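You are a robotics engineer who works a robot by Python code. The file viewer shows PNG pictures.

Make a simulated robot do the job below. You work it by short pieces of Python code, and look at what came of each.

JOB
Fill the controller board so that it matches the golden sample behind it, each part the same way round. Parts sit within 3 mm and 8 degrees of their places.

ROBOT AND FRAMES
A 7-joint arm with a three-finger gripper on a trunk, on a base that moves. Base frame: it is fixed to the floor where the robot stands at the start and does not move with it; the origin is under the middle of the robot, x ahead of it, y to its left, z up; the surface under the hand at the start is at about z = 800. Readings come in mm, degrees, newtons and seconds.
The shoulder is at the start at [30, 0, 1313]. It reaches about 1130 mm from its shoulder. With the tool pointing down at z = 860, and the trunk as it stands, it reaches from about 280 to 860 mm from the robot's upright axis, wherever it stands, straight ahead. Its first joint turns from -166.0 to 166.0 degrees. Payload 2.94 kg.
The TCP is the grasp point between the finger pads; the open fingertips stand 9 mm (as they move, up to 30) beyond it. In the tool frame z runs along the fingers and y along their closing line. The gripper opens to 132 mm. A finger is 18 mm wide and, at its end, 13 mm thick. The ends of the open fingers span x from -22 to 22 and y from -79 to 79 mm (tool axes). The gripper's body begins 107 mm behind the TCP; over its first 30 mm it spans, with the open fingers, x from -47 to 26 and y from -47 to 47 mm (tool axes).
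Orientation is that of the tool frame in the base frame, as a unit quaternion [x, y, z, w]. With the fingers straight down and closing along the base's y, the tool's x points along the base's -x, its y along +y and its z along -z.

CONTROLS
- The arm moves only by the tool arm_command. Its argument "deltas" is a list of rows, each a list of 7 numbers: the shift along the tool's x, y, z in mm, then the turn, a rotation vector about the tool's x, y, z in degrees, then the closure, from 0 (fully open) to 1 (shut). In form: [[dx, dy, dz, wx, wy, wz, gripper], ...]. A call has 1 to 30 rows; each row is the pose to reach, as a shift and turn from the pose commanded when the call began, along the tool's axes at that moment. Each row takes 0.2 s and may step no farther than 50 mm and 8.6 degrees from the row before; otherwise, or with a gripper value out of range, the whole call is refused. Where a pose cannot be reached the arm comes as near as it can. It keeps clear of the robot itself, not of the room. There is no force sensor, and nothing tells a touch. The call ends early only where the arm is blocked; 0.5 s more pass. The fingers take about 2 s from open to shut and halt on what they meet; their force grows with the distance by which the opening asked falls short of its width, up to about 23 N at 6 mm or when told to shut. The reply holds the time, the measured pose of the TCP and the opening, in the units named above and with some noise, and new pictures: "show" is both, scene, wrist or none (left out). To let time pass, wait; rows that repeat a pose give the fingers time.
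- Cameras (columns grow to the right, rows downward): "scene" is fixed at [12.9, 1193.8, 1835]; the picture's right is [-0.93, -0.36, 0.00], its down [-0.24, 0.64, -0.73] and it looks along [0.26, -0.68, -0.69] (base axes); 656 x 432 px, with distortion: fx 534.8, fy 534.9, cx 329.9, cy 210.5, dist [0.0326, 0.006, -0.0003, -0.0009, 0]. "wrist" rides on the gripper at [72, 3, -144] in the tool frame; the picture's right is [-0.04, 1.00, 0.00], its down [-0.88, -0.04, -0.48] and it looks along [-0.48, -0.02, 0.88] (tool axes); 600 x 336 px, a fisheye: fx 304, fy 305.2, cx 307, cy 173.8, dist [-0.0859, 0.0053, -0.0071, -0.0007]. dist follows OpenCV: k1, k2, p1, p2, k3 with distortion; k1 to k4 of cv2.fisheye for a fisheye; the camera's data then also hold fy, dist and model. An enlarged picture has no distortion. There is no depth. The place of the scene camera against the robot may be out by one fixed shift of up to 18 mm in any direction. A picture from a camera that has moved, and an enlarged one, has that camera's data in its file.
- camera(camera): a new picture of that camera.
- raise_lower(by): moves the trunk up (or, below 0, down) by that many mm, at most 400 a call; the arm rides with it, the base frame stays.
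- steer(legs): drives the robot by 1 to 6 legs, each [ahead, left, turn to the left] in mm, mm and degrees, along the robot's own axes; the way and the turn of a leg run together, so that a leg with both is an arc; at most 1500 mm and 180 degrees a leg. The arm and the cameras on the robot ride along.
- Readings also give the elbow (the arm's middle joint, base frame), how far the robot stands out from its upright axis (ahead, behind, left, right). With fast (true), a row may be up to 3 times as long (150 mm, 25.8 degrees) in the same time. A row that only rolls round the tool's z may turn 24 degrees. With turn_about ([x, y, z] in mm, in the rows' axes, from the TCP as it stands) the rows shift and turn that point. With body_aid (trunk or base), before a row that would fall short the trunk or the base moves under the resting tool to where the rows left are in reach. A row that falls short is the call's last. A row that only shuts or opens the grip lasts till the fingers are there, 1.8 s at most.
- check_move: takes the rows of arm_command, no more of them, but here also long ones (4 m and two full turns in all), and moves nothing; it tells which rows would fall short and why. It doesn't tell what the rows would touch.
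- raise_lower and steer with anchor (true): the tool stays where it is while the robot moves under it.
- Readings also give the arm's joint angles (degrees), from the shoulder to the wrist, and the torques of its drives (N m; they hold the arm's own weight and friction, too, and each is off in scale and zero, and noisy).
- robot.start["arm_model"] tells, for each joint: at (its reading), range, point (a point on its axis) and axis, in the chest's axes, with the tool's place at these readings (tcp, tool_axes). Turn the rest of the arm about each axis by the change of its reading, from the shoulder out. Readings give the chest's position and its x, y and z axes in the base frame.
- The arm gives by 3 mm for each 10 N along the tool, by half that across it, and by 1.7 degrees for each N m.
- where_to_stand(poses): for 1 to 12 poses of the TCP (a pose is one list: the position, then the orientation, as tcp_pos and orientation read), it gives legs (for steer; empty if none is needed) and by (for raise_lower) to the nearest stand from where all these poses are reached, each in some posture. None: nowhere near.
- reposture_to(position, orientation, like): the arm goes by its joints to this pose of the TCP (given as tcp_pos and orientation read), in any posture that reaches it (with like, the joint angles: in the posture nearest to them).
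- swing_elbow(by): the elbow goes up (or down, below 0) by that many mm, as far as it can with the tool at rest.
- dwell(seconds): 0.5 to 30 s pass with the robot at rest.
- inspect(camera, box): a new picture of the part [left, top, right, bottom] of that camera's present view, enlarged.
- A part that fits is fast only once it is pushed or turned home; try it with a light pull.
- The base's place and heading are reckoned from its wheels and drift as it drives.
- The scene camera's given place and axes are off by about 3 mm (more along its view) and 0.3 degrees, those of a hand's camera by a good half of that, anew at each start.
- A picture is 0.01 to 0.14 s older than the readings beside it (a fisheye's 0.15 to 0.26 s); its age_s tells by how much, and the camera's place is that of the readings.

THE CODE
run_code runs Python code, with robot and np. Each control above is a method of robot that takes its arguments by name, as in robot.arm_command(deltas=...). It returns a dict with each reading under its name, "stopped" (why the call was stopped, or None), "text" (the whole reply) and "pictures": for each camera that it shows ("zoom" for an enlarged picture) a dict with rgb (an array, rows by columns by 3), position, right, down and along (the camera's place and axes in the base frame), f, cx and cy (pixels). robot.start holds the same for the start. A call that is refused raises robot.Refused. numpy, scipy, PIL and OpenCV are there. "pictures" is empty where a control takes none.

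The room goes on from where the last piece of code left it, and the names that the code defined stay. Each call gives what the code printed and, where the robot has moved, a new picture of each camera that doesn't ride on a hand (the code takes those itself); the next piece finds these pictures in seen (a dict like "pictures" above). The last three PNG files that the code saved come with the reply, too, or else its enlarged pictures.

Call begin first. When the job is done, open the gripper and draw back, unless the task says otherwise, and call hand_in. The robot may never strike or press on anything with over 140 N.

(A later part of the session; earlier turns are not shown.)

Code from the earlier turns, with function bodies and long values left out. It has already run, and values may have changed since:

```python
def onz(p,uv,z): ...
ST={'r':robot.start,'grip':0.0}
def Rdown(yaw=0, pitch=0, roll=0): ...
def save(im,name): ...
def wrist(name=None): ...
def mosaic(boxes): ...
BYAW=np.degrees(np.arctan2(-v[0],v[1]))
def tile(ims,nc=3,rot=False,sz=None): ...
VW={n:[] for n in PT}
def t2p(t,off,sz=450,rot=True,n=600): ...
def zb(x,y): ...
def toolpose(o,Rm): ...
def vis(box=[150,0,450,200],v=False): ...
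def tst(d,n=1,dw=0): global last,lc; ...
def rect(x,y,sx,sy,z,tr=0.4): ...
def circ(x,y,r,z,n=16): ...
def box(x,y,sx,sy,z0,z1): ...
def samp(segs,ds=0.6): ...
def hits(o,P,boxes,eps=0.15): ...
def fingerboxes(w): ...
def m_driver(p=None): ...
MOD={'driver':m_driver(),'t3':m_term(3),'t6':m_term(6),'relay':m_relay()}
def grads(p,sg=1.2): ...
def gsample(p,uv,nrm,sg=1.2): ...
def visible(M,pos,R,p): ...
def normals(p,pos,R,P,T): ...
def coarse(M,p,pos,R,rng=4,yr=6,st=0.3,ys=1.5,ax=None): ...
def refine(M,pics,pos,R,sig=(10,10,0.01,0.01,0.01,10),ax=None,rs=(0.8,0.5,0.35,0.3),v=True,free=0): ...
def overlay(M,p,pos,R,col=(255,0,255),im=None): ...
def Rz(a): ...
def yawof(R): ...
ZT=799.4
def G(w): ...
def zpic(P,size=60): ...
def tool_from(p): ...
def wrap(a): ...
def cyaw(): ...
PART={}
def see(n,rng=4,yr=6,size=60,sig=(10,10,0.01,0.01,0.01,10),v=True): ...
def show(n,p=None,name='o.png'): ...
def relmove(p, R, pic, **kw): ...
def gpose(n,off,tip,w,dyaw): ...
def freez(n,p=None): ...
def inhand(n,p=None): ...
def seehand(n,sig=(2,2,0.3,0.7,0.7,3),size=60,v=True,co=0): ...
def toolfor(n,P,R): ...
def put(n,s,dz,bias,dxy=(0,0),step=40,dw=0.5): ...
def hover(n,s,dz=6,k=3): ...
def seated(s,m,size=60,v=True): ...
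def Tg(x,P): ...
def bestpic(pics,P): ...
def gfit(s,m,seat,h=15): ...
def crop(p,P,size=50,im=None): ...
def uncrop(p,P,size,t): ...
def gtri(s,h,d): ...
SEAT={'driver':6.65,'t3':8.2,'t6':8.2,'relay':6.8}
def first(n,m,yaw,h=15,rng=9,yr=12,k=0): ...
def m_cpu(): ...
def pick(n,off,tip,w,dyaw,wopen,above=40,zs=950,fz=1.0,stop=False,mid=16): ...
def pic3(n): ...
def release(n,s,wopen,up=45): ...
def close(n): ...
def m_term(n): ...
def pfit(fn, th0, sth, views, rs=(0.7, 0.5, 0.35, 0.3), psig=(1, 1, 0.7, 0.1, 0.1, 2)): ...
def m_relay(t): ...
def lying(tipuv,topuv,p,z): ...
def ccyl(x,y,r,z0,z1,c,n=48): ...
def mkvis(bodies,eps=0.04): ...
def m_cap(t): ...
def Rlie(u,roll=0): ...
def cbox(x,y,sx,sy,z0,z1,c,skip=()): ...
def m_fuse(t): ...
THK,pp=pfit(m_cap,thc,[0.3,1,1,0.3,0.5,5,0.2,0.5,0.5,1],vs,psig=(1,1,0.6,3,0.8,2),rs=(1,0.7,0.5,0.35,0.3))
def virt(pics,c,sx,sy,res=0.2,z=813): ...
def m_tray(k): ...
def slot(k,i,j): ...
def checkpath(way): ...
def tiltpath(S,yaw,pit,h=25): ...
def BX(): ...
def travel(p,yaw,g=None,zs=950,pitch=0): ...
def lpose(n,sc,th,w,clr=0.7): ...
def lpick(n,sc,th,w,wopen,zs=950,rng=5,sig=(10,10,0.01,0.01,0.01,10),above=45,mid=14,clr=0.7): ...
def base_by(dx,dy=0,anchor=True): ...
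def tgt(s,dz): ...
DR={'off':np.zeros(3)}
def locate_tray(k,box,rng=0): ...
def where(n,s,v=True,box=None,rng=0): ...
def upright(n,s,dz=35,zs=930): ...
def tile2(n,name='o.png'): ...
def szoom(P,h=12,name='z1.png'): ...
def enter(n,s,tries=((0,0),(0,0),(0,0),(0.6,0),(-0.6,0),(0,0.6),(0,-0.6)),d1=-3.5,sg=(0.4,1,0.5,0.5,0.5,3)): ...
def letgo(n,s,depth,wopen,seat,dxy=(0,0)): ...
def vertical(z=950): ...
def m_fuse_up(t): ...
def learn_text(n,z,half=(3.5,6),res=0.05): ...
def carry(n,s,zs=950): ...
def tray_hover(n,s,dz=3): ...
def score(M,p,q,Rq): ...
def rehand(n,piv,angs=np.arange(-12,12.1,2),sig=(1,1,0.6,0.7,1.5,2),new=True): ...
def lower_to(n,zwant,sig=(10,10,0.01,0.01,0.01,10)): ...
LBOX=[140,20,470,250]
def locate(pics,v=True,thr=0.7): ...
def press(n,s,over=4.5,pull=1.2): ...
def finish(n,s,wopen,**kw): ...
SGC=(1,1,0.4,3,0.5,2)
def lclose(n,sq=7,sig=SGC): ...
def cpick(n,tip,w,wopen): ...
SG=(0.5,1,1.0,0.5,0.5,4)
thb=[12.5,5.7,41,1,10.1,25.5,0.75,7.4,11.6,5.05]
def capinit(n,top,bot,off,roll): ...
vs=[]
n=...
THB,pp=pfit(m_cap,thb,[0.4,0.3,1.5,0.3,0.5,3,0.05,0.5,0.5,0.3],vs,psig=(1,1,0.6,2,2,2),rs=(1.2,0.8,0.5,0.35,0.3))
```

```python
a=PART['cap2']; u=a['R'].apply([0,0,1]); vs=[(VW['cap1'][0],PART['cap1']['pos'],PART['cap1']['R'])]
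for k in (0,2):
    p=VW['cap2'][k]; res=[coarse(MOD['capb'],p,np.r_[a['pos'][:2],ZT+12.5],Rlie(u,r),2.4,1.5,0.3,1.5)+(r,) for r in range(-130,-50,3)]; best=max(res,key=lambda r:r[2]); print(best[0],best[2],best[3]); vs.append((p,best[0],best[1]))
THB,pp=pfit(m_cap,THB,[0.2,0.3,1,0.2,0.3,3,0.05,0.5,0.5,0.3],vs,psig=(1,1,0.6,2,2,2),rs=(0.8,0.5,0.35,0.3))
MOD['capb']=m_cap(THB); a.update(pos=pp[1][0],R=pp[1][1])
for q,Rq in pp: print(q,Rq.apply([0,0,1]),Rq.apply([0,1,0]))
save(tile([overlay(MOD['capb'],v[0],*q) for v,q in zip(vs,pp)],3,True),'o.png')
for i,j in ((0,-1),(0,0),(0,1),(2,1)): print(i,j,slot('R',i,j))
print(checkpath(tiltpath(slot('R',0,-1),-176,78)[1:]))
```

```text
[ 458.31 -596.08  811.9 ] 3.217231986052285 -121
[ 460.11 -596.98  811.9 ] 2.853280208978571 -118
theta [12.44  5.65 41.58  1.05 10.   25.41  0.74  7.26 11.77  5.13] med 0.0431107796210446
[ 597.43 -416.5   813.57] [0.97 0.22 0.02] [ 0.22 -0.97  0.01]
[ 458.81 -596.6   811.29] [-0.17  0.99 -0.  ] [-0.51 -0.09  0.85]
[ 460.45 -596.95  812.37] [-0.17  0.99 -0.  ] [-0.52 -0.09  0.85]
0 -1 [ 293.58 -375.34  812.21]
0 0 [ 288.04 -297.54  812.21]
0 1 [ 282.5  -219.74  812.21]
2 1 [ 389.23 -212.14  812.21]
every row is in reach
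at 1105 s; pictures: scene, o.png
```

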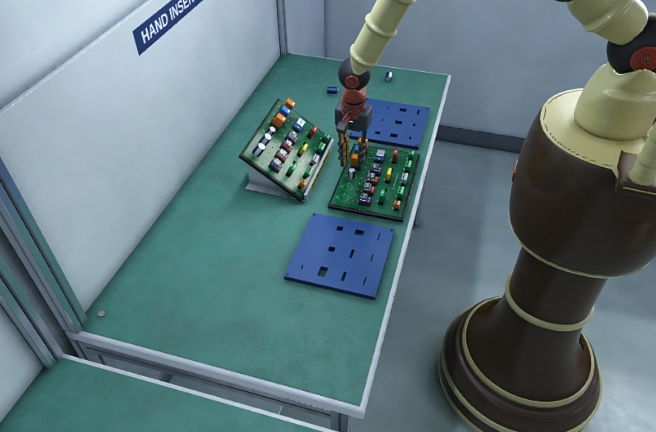

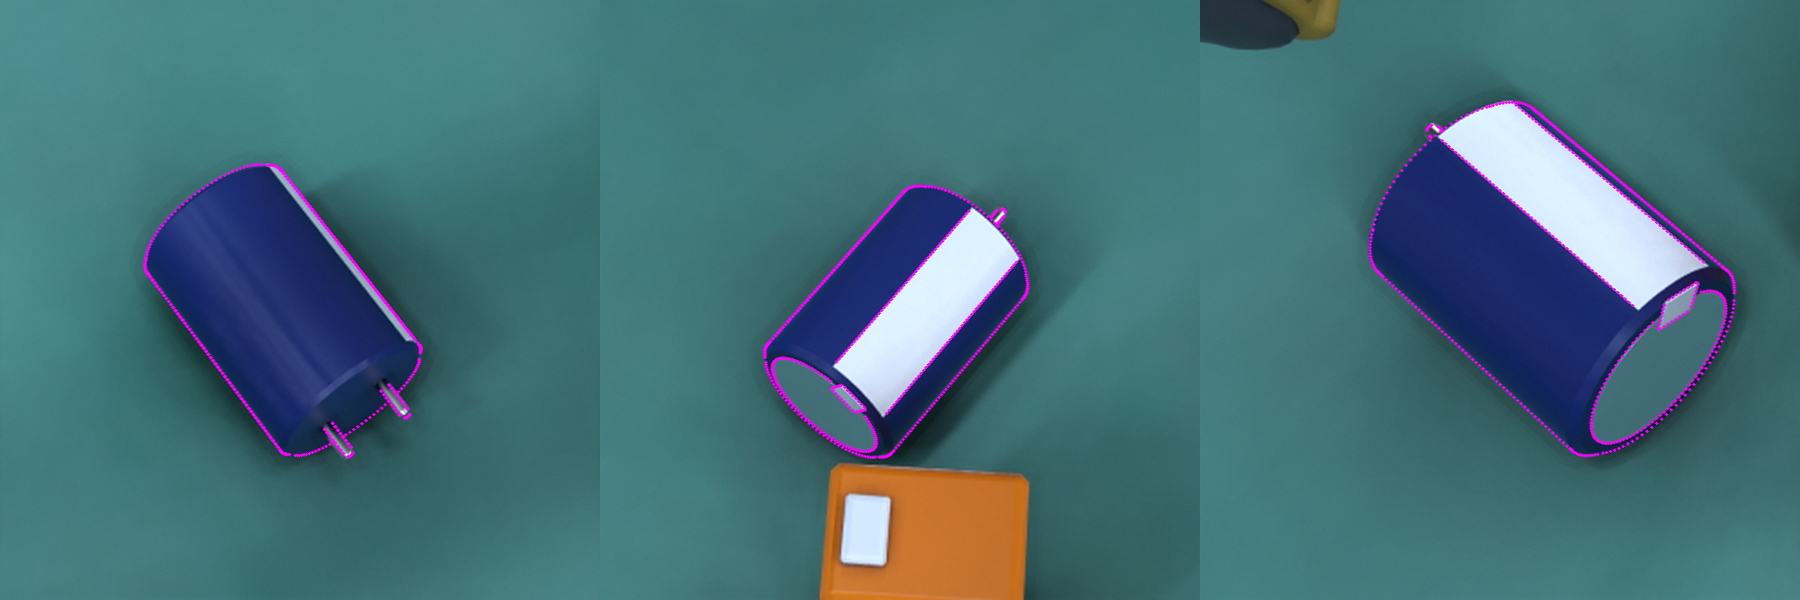

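```python
travel([380,-250,980],-90,zs=980,g=G(38))
base_by(205)
for n in ('cap1','cap2'):
    a=PART[n]; a['pos'][2]=ZT+12.5; u=a['R'].apply([0,0,1]); a['R']=Rlie(u,0 if n=='cap1' else -121)
    P,R,yaw=lpose(n,27.8,15,25,1.2); print(n,P,yaw,checkpath([(np.r_[P[:2],950],R),(P+[6,-6,0],R)]))
S=slot('R',2,1)
for fy in (20,35,50,65):
    yaw=fy-180; R=Rdown(yaw,75); P=S+[0,0,22]-R.apply([0,0,27])
    print(fy,checkpath([(S+[0,0,150],Rdown(yaw)),(P+[0,0,110],Rdown(yaw,40)),(P+[0,0,60],R),(P+[0,0,-8],R),(P-R.apply([0,0,30]),R),(P+[10,-10,0],R)]))
```

```text
base [-41.5, -2.7, -0.3] tcp [ 380.2 -251.9  980.2] [31.9, 30.4, 16.7, 116.8, -0.6, 15.8, 58.2]
cap1 [ 632.67 -408.71  835.1 ] -167.299583206349 every row is in reach
cap2 [ 452.74 -561.61  835.1 ] -80.15087374723043 every row is in reach
20 every row is in reach
35 every row is in reach
50 every row is in reach
65 every row is in reach
at 1115 s; pictures: scene
```

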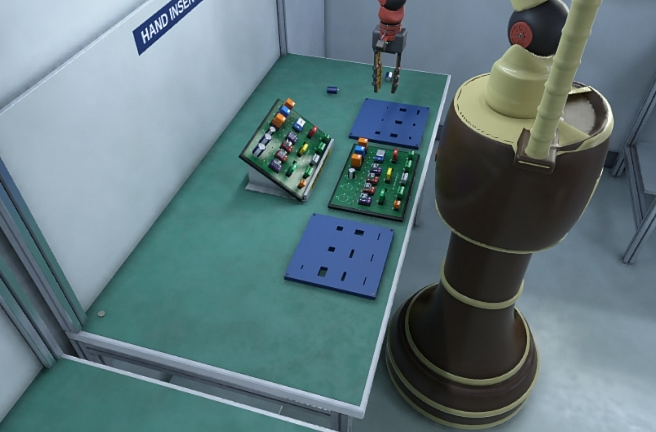

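```python
n='cap1'; a=PART[n]
travel([520,-400,960],-150,zs=960)
lpick(n,27.8,15,25,38,rng=9,above=50,mid=28,clr=1.3)
```

```text
cap1 [ 593.33 -422.08  811.9 ] grasp err [-0.14  0.76 -0.22] freez [-0.71  0.4   0.69  0.46]
pre (array([-28.03,  -0.91,  31.56]), array([  0.19, -75.06,   0.19]))
at 1125 s; pictures: scene, o.png
```

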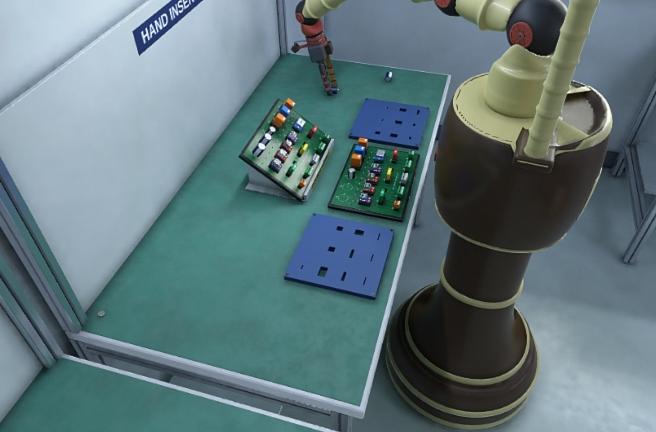

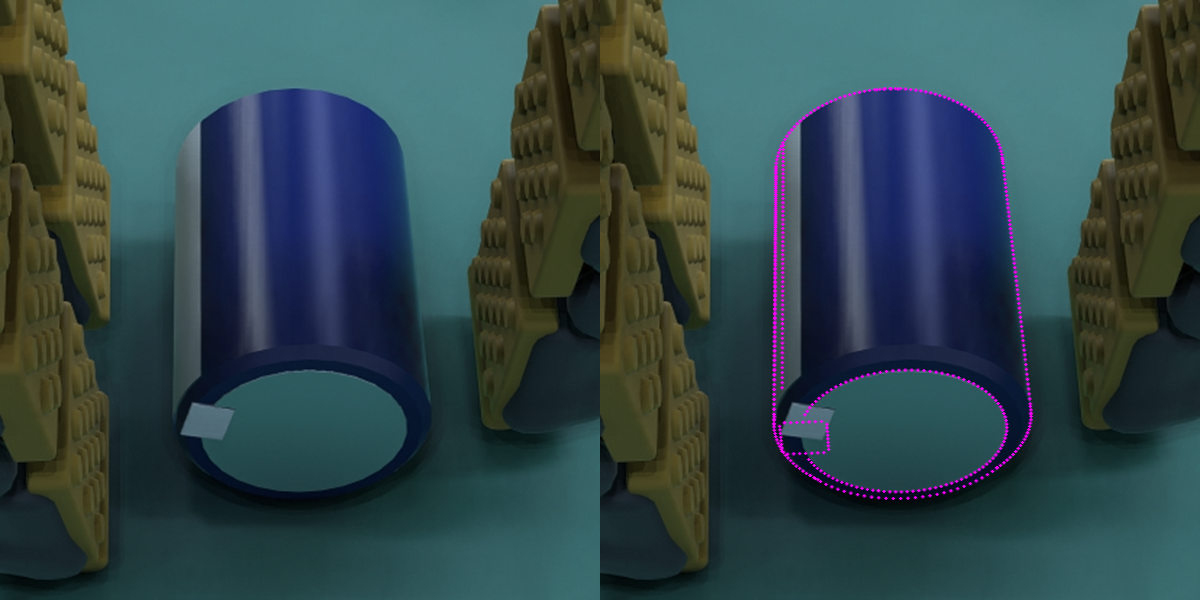

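```python
def reroll(n,rs=np.arange(-30,30.1,3),sig=SGC,new=True):
    a=PART[n]; M=MOD[a['m']]
    if new: seehand(n,sig=(0.01,)*6,v=False)
    p=a['pic']; tp,tR=tool_from(p); ax=tR.as_matrix().T
    res=[coarse(M,p,a['pos'],a['R']*Rz(r),1.2,0,0.3,1,ax=ax)+(r,) for r in rs]; q,Rq,sc,r=max(res,key=lambda t:t[2]); print('roll',r,sc)
    a['pos'],a['R']=refine(M,[p],q,Rq,sig,ax=ax); print(inhand(n)[0])
reroll(n,new=False); lclose(n); reroll(n,np.arange(-12,12.1,3)); im1=overlay(MOD[a['m']],a['pic'],a['pos'],a['R']); save(tile([im1],1,True),'o2.png')
def pocket_for(n,k,i,j,tyaw):
    a=PART[n]; R=Rdown(tyaw,75)*a['hR']; return (k,i,j,round(float(wrap(yawof(R)-BYAW)),1))
s=pocket_for(n,'R',2,1,-150); print(s)
DR['R']=-DR['off'].copy()
upright(n,s,zs=950); rehand(n,25,np.arange(-6,6.1,2),sig=(1,1,0.4,3,1,2)); tray_hover(n,s)
```

```text
roll -18.0 2.9015202602371453
fit n 496/496 med 0.046 d [ 0.08 -0.02 -0.14  1.66  0.06 -0.36]
[-27.95  -0.92  31.42]
width 24.2
fit n 357/359 med 0.035 d [-0.09 -0.01 -0.11  2.25 -0.01 -0.85]
inhand (array([-28.54,  -0.24,  31.3 ]), array([ -9.05, -74.65,  11.94]))
fit n 359/359 med 0.034 d [-0.04 -0.05  0.17  0.03 -0.05  0.02]
inhand (array([-28.59,  -0.29,  31.48]), array([ -9.02, -74.71,  11.93]))
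width 24.2
roll 0.0 3.4901703563886675
fit n 359/360 med 0.036 d [-0.03 -0.    0.06  0.05 -0.01 -0.01]
[-28.62  -0.29  31.54]
('R', 2, 1, -167.9)
every row is in reach
tcp [ 369.3 -224.8  883.7] err [-0.03 -0.89  0.72] rot [-0.26 -0.06 -0.07] w 24.2 q [65.5, 36.6, 82.9, 56.1, 82.9, 75.6, 4.0]
[(-6.0, 2.44), (-4.0, 2.76), (-2.0, 3.23), (0.0, 3.47), (2.0, 3.19), (4.0, 2.91), (6.0, 2.58)]
fit n 353/353 med 0.028 d [-0.1  -0.03  0.12  0.13 -0.21  0.04]
score 3.710157435153983 (array([-28.72,  -0.32,  31.66]), array([ -8.87, -74.94,  11.83]))
fit n 353/353 med 0.027 d [-0.02 -0.    0.04  0.03 -0.   -0.01]
inhand (array([-28.74,  -0.33,  31.7 ]), array([ -8.85, -74.95,  11.8 ]))
fit n 478/555 med 0.066 d [-2.17 -0.28  2.3   0.19  0.16 -0.51]
('R', 2, 1, -167.9) off [ 1.67  2.48 33.23] rot [-0.53 -0.    0.34] bias [ 1.28  2.74 -1.6 ]
fit n 499/580 med 0.067 d [-0.11 -0.2   0.05  0.11  0.01  0.2 ]
('R', 2, 1, -167.9) off [-0.18  0.98 18.53] rot [ 0.3   0.23 -0.18] bias [ 1.15  3.59 -1.05]
('R', 2, 1, -167.9) off [-0.71 -0.01  9.73] rot [ 0.1  -0.25 -0.16] bias [ 0.26  3.51 -0.43]
('R', 2, 1, -167.9) off [-0.29 -0.42  6.55] rot [0.02 0.3  0.33] bias [0.26 2.96 0.22]
('R', 2, 1, -167.9) off [ 0.41 -0.29  4.63] rot [ 0.25 -0.08 -0.09] bias [0.63 2.57 0.28]
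('R', 2, 1, -167.9) off [ 0.5  -0.55  2.69] rot [-0.14 -0.17 -0.04] bias [ 0.86  2.35 -0.09]
fit n 353/353 med 0.030 d [-0.01  0.01 -0.02 -0.04 -0.04  0.  ]
inhand (array([-28.75,  -0.32,  31.68]), array([ -8.88, -74.98,  11.83]))
('R', 2, 1, -167.9) off [ 0.48 -0.56  2.69] rot [-0.17 -0.14 -0.08] bias [ 0.86  2.35 -0.1 ]
at 1143 s; pictures: scene, o2.png, o.png
```

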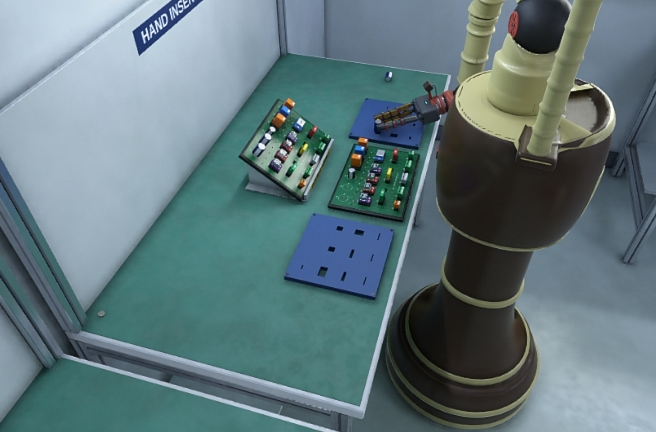

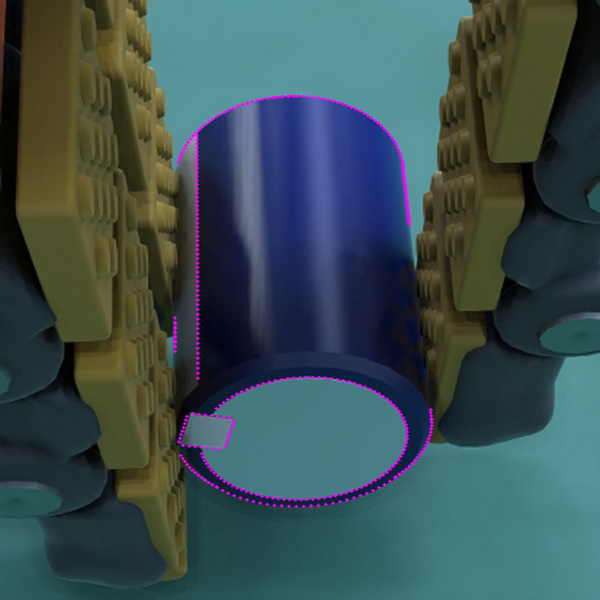

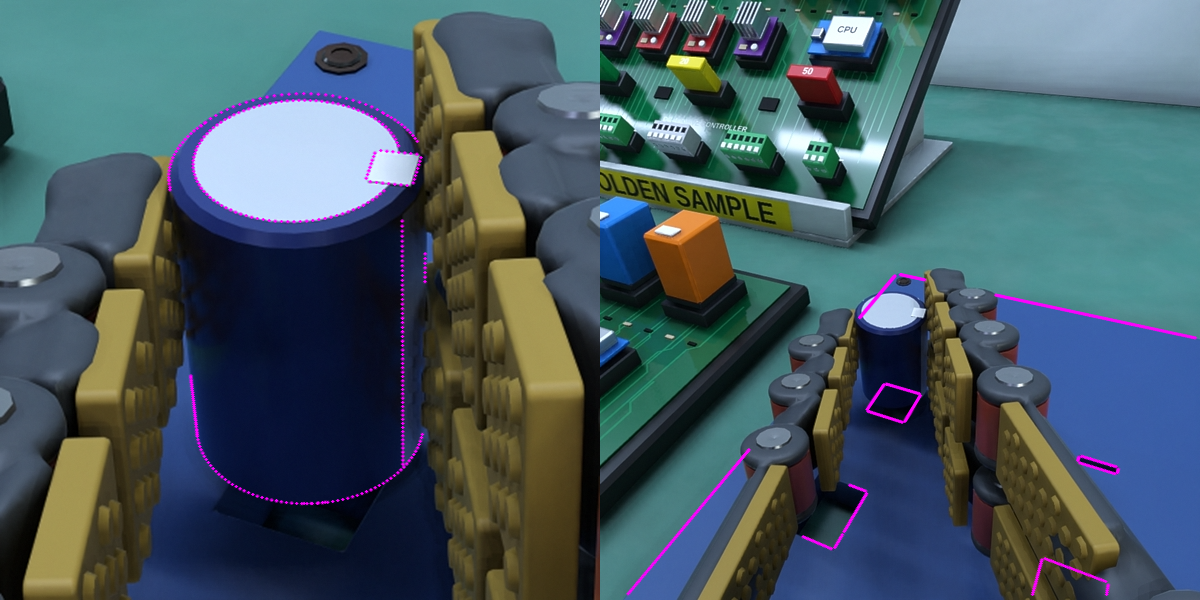

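```python
put(n,s,-2,a['b'],step=2.5); where(n,s)
im=letgo(n,s,5.2,39,5.65); save(im,'z1.png'); vertical(960)
a['h']=30; a['pos']=a['pos']+DR['R']*[1,1,0]
cpick(n,22,24.3,38)
```

```text
('R', 2, 1, -167.9) off [-0.13 -0.35 -2.91] rot [-0.25  0.35  0.05] bias [ 0.7   2.42 -0.6 ]
('R', 2, 1, -167.9) off [ 0.44 -0.23 -4.7 ] rot [-0.24  0.33  0.03] bias [1.24 2.58 0.8 ]
[ 386.17 -215.67  806.56] -164.48958433357726
cap1 [ 387.39 -215.31  806.56] yaw -164.5 grasp err [ 0.27 -0.05 -0.32] freez [ 0.13 -0.78  0.89  0.93]
pre (array([ 0.07,  0.4 , 51.61]), array([ -0.42,  -0.17, -90.04]))
at 1168 s; pictures: scene, z1.png, o.png
```

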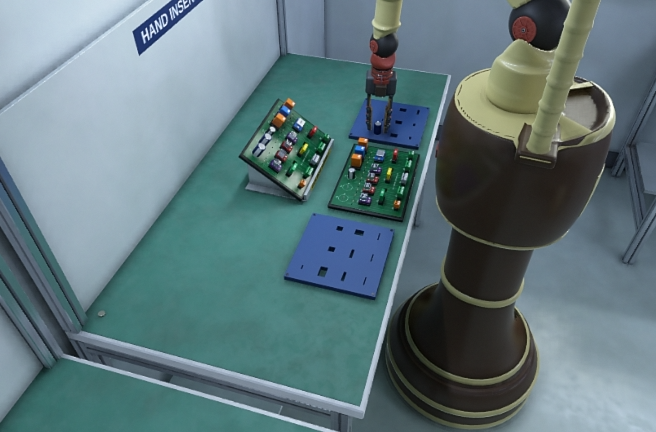

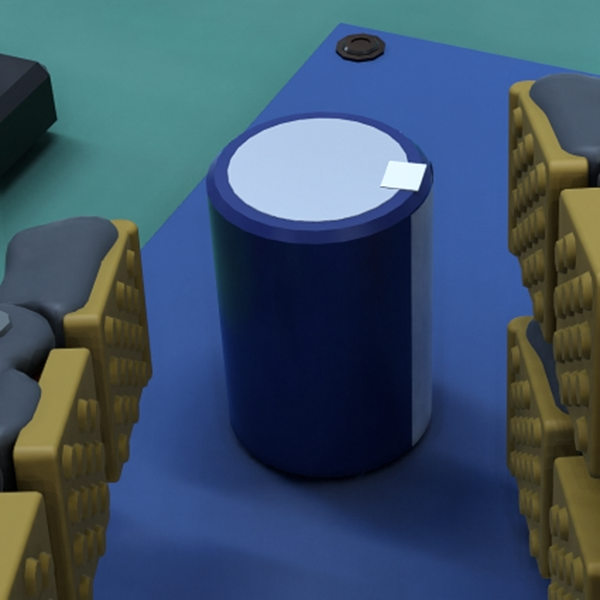

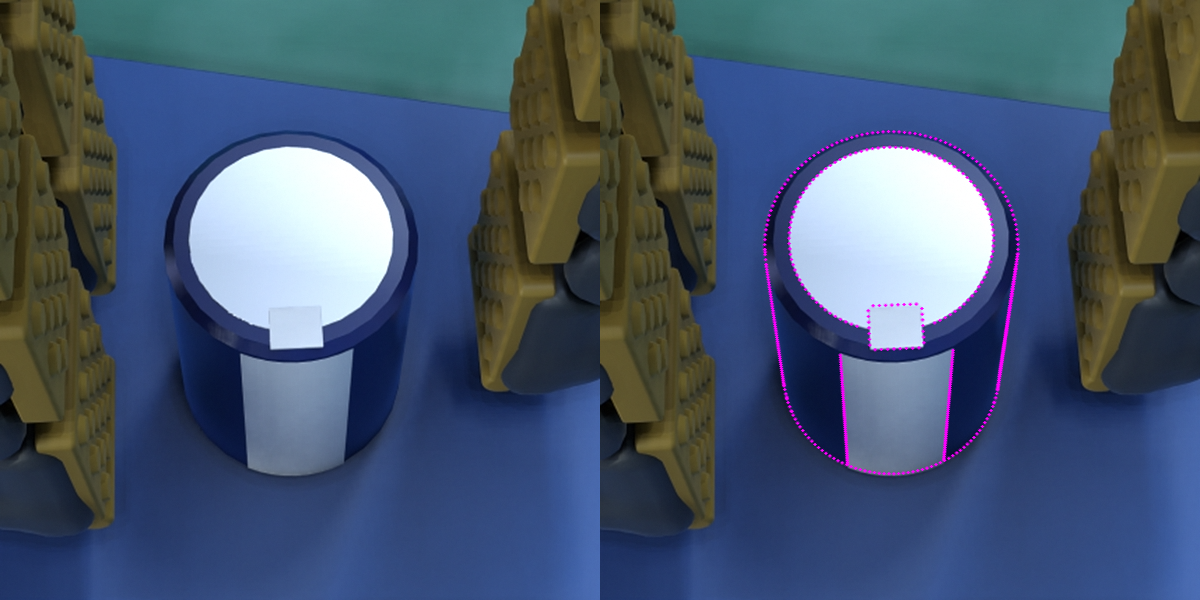

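```python
THB[7]=7.45; MOD['capb']=m_cap(THB)
def carry(n,s,zs=950):
    a=PART[n]; tp,tR=toolfor(n,*tgt(s,45)); v=tR.apply([0,1,0])
    travel(tp,np.degrees(np.arctan2(-v[0],v[1])),zs=zs); reroll(n,np.arange(-12,12.1,3),sig=SG); where(n,s); put(n,s,25,ST['bias'],step=10); where(n,s)
    a['b']=hover(n,s,4,3); seehand(n,sig=SG); where(n,s); pic3(n)
close(n); carry(n,'C1',zs=980); locate(mosaic([LBOX]))
```

```text
width 24.8
(array([ 0.37,  0.17, 51.29]), array([ -0.42,   0.03, -90.08]))
fit n 456/468 med 0.046 d [ 0.09  0.1  -0.33 -0.08 -0.05 -0.19]
inhand (array([ 0.46,  0.26, 50.96]), array([ -0.44,  -0.08, -90.28]))
width 24.8
roll 0.0 3.4333726011617687
fit n 465/468 med 0.045 d [-0.07 -0.03  0.01  0.04 -0.02  0.07]
[ 0.39  0.24 50.96]
C1 off [ 4.97  5.43 44.31] rot [-0.05 -0.49 -0.05] bias [ 4.12  5.83 -0.69]
C1 off [ 0.93 -0.48 24.99] rot [-0.04  0.02 -0.03] bias [ 5.09  5.45 -0.69]
C1 off [ 0.25  0.21 10.47] rot [-0.01  0.04 -0.02] bias [ 5.36  5.69 -0.22]
C1 off [-0.96 -0.14  7.61] rot [-0.01  0.04  0.  ] bias [4.45 5.49 0.39]
C1 off [ 0.14 -0.49  6.09] rot [-0.    0.03 -0.02] bias [4.65 5.02 0.98]
C1 off [ 0.41 -0.47  3.57] rot [-0.01  0.03 -0.02] bias [5.02 4.83 0.26]
fit n 466/468 med 0.044 d [ 0.04 -0.04 -0.05  0.07  0.04  0.06]
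inhand (array([ 0.43,  0.2 , 50.91]), array([ -0.36,   0.03, -90.14]))
C1 off [ 0.37 -0.43  3.63] rot [ 0.02  0.1  -0.09] bias [5.02 4.83 0.26]
locate n 15 good 15 med 0.039 corr [-0.09 -0.07 -0.19] [ 4.4   5.24 -0.88]
at 1187 s; pictures: scene, o.png
```

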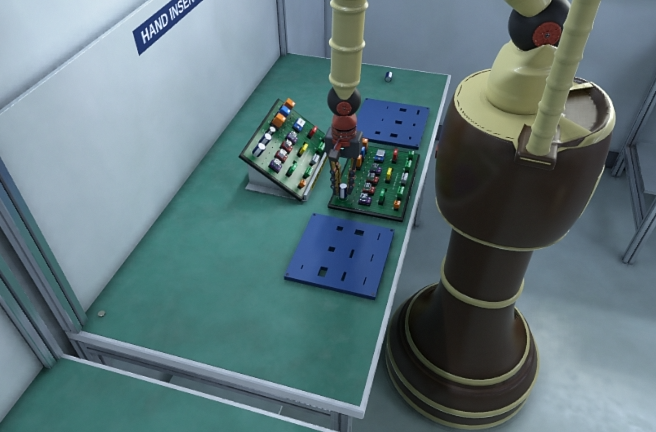

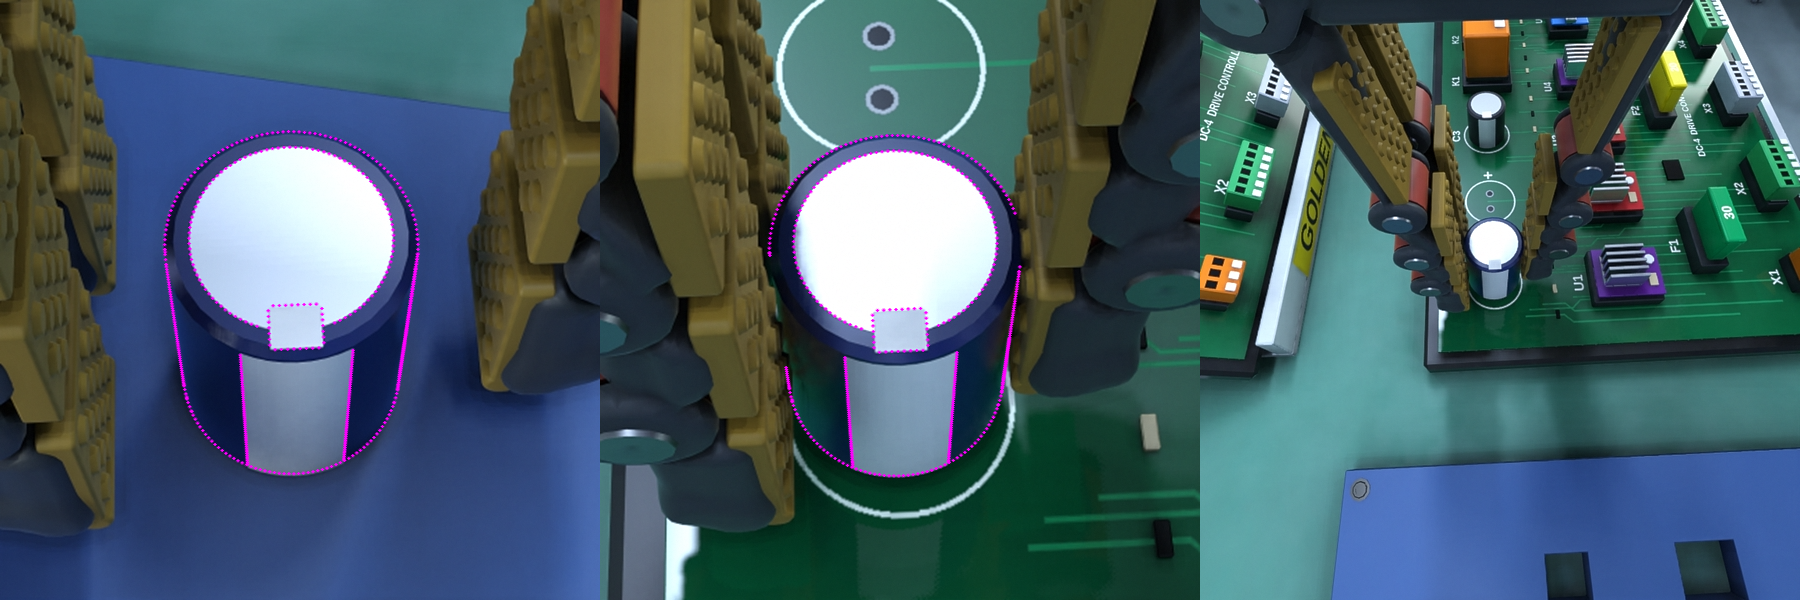

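```python
import inspect as _i
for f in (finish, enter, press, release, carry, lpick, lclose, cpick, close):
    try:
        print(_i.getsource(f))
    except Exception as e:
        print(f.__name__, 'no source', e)
print(n, PART['cap1'])
im=wrist('c1_pre')
```

```text
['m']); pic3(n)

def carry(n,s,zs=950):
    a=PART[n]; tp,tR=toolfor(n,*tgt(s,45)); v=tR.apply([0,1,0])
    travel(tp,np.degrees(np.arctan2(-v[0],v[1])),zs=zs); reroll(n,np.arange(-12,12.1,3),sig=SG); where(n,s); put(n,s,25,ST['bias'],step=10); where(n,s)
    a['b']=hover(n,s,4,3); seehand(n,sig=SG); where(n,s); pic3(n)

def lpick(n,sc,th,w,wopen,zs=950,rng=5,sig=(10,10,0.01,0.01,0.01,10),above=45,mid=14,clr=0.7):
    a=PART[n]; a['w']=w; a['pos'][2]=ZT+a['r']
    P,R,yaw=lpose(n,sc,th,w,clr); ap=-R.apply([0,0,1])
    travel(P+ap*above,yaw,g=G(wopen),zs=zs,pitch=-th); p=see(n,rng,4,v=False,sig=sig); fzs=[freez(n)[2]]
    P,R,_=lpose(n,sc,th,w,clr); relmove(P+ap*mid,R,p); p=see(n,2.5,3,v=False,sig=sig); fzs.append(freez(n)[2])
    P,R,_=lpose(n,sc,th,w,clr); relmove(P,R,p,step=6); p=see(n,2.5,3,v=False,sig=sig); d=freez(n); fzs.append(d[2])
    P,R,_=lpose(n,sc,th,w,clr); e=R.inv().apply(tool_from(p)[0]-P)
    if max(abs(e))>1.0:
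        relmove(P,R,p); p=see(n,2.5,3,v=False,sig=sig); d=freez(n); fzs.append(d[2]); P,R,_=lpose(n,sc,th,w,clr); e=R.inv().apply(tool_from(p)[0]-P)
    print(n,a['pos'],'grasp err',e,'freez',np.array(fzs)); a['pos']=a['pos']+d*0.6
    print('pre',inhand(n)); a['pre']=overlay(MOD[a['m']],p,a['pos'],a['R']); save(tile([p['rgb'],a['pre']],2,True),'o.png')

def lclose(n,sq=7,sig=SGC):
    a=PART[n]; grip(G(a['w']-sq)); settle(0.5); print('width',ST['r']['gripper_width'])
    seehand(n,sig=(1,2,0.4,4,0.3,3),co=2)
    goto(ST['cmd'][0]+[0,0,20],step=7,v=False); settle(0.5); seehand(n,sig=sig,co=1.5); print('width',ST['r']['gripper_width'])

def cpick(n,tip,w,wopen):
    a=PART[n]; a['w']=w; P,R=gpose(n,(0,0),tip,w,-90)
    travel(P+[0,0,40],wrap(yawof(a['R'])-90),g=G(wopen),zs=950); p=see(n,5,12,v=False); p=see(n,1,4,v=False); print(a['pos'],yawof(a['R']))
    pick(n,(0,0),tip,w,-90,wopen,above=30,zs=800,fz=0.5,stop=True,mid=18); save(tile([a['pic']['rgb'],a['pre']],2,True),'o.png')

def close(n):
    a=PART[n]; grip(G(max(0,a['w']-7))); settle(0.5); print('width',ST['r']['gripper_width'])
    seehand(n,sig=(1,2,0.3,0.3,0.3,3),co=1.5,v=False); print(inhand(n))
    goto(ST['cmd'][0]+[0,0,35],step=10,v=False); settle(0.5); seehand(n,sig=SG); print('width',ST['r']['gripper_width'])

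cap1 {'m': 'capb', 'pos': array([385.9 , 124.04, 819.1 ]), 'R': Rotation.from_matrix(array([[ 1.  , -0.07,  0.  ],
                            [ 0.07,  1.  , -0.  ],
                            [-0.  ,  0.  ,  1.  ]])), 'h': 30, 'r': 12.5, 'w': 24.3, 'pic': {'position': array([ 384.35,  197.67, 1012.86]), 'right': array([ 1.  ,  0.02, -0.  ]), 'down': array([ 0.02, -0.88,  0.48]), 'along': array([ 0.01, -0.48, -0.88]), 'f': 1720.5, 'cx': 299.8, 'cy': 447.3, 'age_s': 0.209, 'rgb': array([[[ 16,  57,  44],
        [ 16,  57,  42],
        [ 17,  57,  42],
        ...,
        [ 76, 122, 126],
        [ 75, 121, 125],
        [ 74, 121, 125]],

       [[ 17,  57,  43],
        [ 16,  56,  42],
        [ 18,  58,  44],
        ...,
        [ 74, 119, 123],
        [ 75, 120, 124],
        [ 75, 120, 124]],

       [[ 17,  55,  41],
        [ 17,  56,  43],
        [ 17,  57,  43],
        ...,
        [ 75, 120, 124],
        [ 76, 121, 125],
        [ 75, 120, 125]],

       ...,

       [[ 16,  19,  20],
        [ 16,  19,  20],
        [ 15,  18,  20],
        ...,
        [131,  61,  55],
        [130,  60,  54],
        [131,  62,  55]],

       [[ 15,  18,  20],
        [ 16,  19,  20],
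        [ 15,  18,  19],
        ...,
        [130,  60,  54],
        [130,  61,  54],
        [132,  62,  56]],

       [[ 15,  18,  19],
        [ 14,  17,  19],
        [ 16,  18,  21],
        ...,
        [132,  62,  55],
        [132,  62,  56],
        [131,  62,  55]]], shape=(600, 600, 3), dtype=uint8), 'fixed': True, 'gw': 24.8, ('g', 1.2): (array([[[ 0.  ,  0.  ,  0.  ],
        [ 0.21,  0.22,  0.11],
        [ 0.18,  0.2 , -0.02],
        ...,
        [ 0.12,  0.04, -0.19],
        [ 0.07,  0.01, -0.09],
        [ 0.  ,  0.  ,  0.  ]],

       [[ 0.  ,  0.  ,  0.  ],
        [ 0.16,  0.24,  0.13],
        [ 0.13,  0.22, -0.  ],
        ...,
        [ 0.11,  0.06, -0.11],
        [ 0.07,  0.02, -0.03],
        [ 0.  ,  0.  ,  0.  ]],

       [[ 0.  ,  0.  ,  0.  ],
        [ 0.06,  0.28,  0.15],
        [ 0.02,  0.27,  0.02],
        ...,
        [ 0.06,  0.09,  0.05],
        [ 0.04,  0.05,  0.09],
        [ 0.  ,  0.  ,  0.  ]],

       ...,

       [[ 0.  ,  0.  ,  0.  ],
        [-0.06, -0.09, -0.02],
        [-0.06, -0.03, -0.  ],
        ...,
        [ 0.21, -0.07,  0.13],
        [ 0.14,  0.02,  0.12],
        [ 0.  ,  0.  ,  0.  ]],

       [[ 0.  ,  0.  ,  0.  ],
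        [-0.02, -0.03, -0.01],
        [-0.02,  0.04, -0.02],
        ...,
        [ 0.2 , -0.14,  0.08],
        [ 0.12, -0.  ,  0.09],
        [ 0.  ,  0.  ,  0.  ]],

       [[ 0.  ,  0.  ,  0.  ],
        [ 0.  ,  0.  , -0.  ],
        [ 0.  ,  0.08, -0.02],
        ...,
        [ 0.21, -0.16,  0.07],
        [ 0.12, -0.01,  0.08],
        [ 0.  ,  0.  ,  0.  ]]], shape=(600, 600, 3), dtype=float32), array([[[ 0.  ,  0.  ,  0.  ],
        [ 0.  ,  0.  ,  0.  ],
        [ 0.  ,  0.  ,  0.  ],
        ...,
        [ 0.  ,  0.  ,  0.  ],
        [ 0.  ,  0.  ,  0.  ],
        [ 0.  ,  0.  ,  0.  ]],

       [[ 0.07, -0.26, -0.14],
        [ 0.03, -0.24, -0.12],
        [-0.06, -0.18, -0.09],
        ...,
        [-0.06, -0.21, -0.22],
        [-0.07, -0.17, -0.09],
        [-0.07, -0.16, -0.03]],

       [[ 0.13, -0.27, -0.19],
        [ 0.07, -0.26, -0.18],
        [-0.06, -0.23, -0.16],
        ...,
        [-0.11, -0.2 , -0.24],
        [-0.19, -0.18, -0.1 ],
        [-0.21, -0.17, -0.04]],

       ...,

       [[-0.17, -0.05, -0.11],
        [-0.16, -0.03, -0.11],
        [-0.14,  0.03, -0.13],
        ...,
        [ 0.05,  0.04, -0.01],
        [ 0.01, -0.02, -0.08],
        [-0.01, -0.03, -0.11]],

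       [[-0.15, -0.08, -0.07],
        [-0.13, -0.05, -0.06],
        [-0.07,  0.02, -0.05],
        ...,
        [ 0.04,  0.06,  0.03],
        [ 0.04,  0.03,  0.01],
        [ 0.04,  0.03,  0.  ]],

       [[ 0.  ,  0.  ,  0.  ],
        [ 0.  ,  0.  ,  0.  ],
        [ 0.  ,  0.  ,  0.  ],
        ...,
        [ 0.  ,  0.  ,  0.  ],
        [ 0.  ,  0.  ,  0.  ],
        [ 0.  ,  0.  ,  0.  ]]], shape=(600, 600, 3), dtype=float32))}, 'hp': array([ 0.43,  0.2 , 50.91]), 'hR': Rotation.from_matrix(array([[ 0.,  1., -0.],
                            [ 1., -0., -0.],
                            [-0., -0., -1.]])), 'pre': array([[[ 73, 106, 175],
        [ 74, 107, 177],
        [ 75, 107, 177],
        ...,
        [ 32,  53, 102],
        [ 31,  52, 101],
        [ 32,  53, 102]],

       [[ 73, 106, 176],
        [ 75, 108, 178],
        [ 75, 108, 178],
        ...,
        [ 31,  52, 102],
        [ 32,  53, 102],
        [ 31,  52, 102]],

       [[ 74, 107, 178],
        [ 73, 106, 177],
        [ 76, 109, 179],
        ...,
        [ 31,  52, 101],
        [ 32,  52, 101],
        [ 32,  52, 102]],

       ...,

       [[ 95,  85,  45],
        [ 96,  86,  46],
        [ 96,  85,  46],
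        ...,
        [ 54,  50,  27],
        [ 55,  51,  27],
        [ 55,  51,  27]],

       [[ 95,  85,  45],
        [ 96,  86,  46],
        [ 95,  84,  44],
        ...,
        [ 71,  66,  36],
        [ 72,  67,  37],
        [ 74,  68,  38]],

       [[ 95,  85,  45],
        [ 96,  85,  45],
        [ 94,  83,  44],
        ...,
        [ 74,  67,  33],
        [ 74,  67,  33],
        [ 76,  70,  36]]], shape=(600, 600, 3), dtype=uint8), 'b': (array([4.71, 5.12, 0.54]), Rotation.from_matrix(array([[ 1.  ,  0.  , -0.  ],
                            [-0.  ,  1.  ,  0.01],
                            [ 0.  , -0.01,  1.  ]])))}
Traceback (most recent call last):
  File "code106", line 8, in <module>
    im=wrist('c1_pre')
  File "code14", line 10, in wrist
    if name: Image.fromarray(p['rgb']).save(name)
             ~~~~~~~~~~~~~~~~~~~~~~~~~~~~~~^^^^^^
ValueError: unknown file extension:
at 1187 s; pictures: none, as the robot has not moved
```

```python
where('cap1','C1'); pic3('cap1')
```

```text
C1 off [ 0.37 -0.43  3.63] rot [ 0.02  0.1  -0.09] bias [5.02 4.83 0.26]
at 1187 s; pictures: o.png
```

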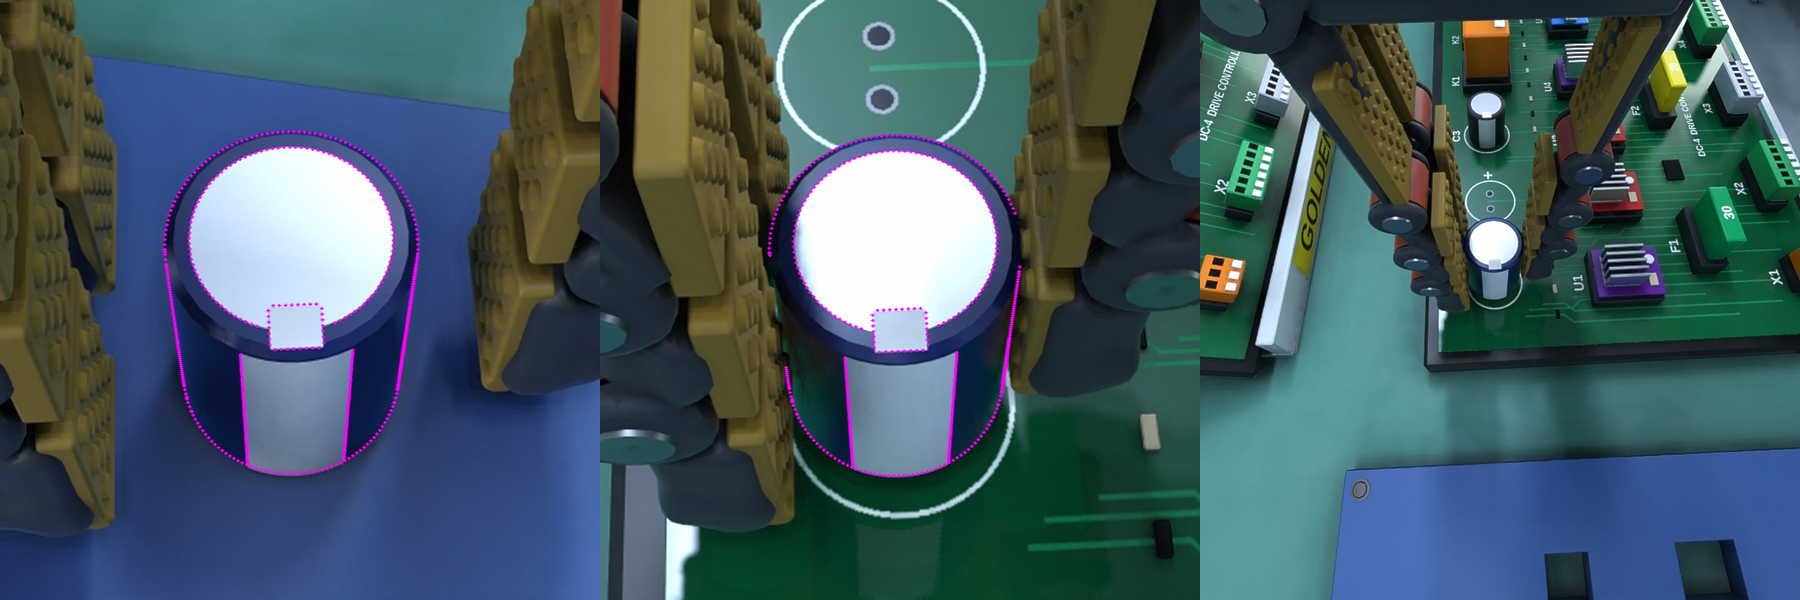

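```python
finish('cap1','C1',35)
```

```text
enter C1 off [-0.15  0.02 -3.27] rot [ 0.06 -0.02 -0.06] bias [4.54 5.05 0.74]
push C1 off [-0.08  0.06 -5.66] rot [ 0.31 -0.11 -0.22] bias [4.54 5.03 5.57]
pull C1 off [ 0.05 -0.03 -5.48] rot [ 0.36 -0.16 -0.13] bias [ 4.61  4.8  -0.44]
overtravel 5.0, tool rose 0.22 under a pull of 1.2 mm (by bias 1.0)
C1 seat [ 0.04 -0.07 -5.76] [ 0.34 -0.09 -0.2 ] score 3.42
at 1197 s; pictures: scene, o.png
```

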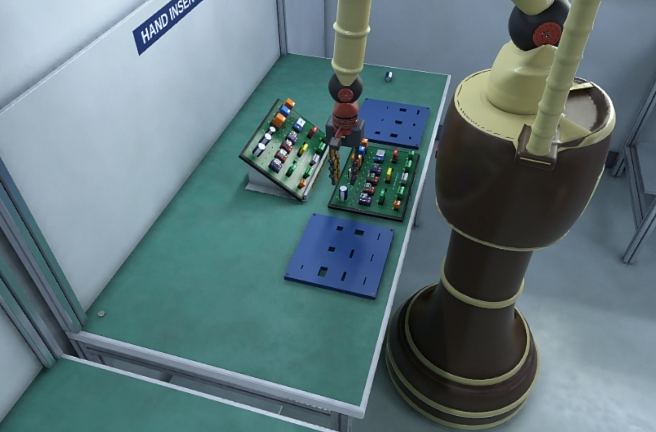

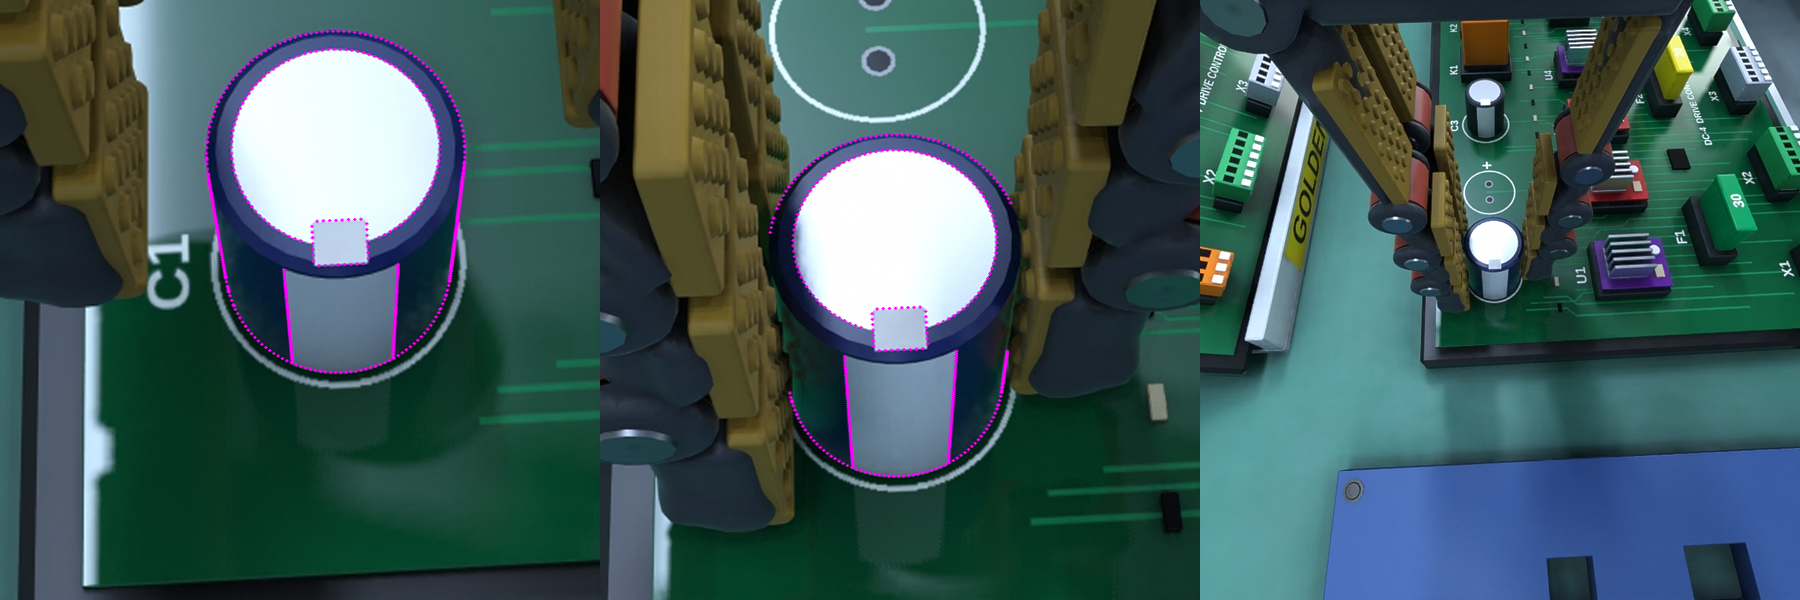

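```python
n='cap2'; a=PART[n]
print(a['pos'], a['R'].as_matrix().round(2))
travel([400,-400,980],-80,zs=980,g=G(38))
lpick(n,27.8,15,25,38,rng=9,above=50,mid=28,clr=1.3)
```

```text
[ 458.81 -596.6   811.9 ] [[-0.84 -0.51 -0.17]
 [-0.15 -0.09  0.99]
 [-0.52  0.86  0.  ]]
cap2 [ 454.97 -600.55  811.9 ] grasp err [-1.64  0.19  2.03] freez [-0.37  0.95  1.13 -1.27]
pre (array([-27.05,  -0.33,  30.5 ]), array([-77.19, -43.92, 100.68]))
at 1209 s; pictures: scene, o.png
```

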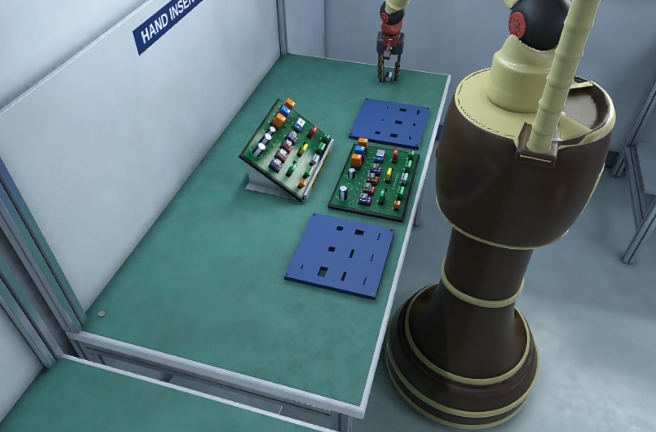

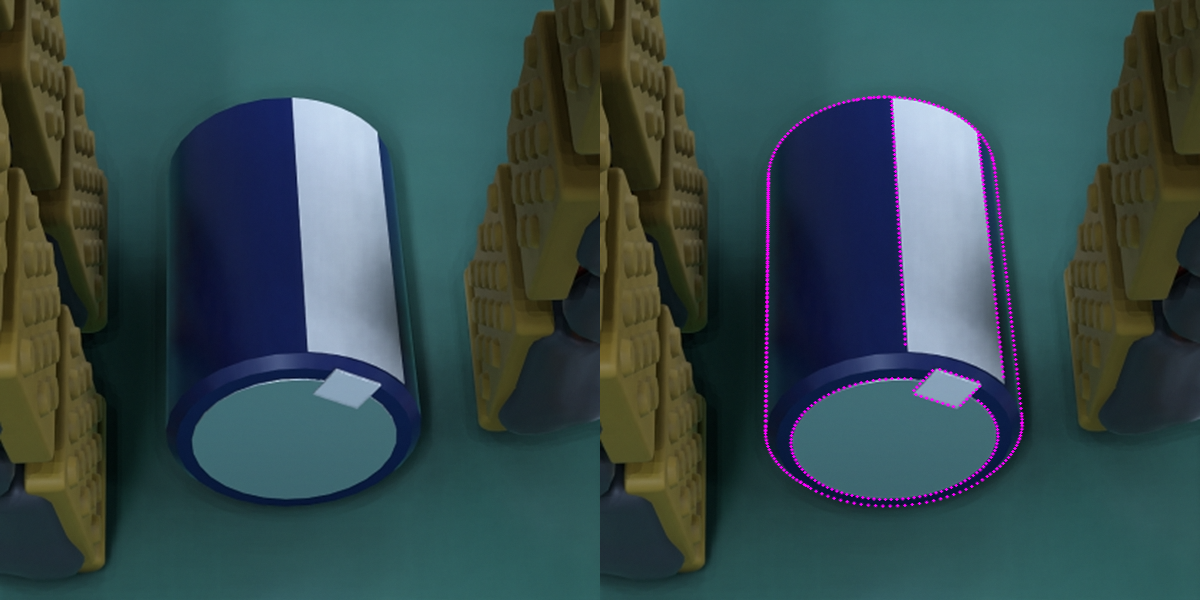

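```python
sig=(10,10,0.01,0.01,0.01,10)
for k in range(3):
    p=see(n,2.5,3,v=False,sig=sig); d=freez(n)
    P,R,_=lpose(n,27.8,15,25,1.3); e=R.inv().apply(tool_from(p)[0]-P)
    print(a['pos'],'err',e,'d',d,'err incl. d',R.inv().apply(tool_from(p)[0]-P-d), 'toolz',tool_from(p)[0][2],'plan z',P[2])
save(tile([p['rgb'],overlay(MOD[a['m']],p,a['pos'],a['R'])],2,True),'o.png')
```

```text
[ 455.05 -601.08  811.14] err [-1.32  0.2   1.15] d [ 0.05 -0.42 -0.54] err incl. d [-1.05  0.22  0.52] toolz 833.6643067291411 plan z 834.4355031930419
[ 455.06 -601.08  811.14] err [-1.32  0.2   1.15] d [ 0.05 -0.42 -0.54] err incl. d [-1.05  0.22  0.53] toolz 833.6643067291411 plan z 834.4346262997709
[ 455.05 -601.08  811.14] err [-1.32  0.2   1.15] d [ 0.05 -0.42 -0.54] err incl. d [-1.05  0.22  0.52] toolz 833.6643067291411 plan z 834.4337588381296
at 1209 s; pictures: o.png
```

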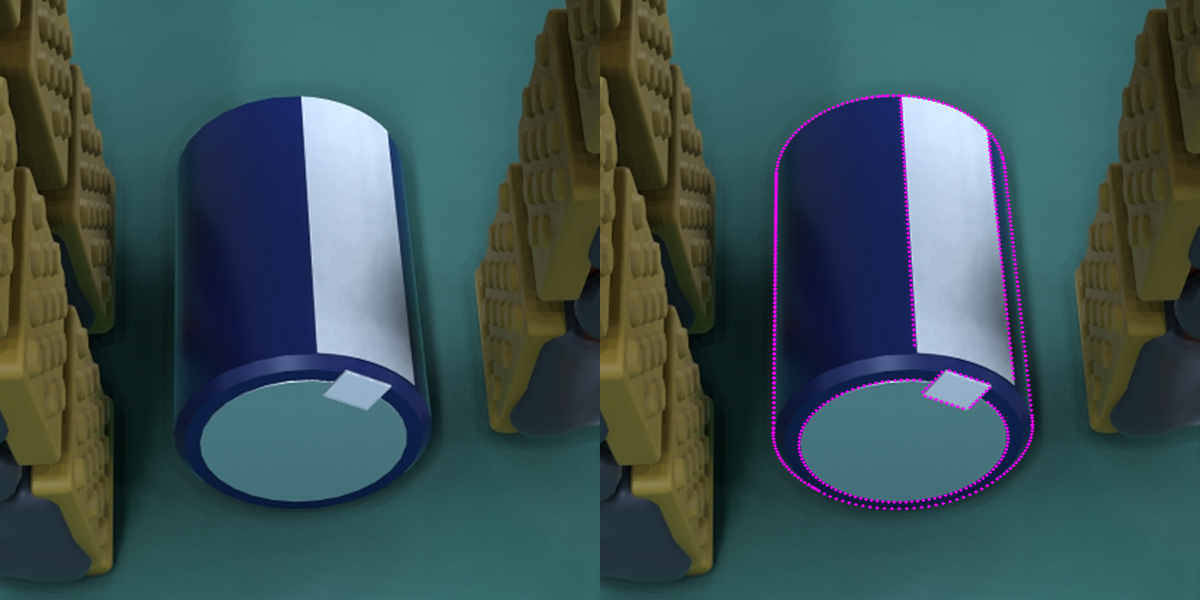

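```python
a['pos']=a['pos']+d*0.7
reroll(n,new=False); lclose(n); reroll(n,np.arange(-12,12.1,3)); print(inhand(n)); pic3(n)
```

```text
roll 0.0 2.981895625508899
fit n 500/501 med 0.034 d [-0.14  0.1   0.23 -0.82 -0.1   0.09]
[-27.34  -0.24  31.16]
width 24.4
fit n 398/399 med 0.034 d [ 0.01  0.05 -0.19 -0.7  -0.1   0.35]
inhand (array([-27.53,  -0.39,  30.97]), array([-78.33, -43.16, 101.81]))
fit n 398/399 med 0.033 d [-0.04 -0.01 -0.01  0.06 -0.1  -0.02]
inhand (array([-27.57,  -0.4 ,  30.96]), array([-78.39, -43.24, 101.71]))
width 24.4
roll 0.0 3.52216176300133
fit n 398/399 med 0.033 d [-0.01  0.   -0.    0.   -0.02 -0.  ]
[-27.58  -0.4   30.95]
(array([-27.58,  -0.4 ,  30.95]), array([-78.41, -43.25, 101.69]))
at 1213 s; pictures: scene, o.png
```

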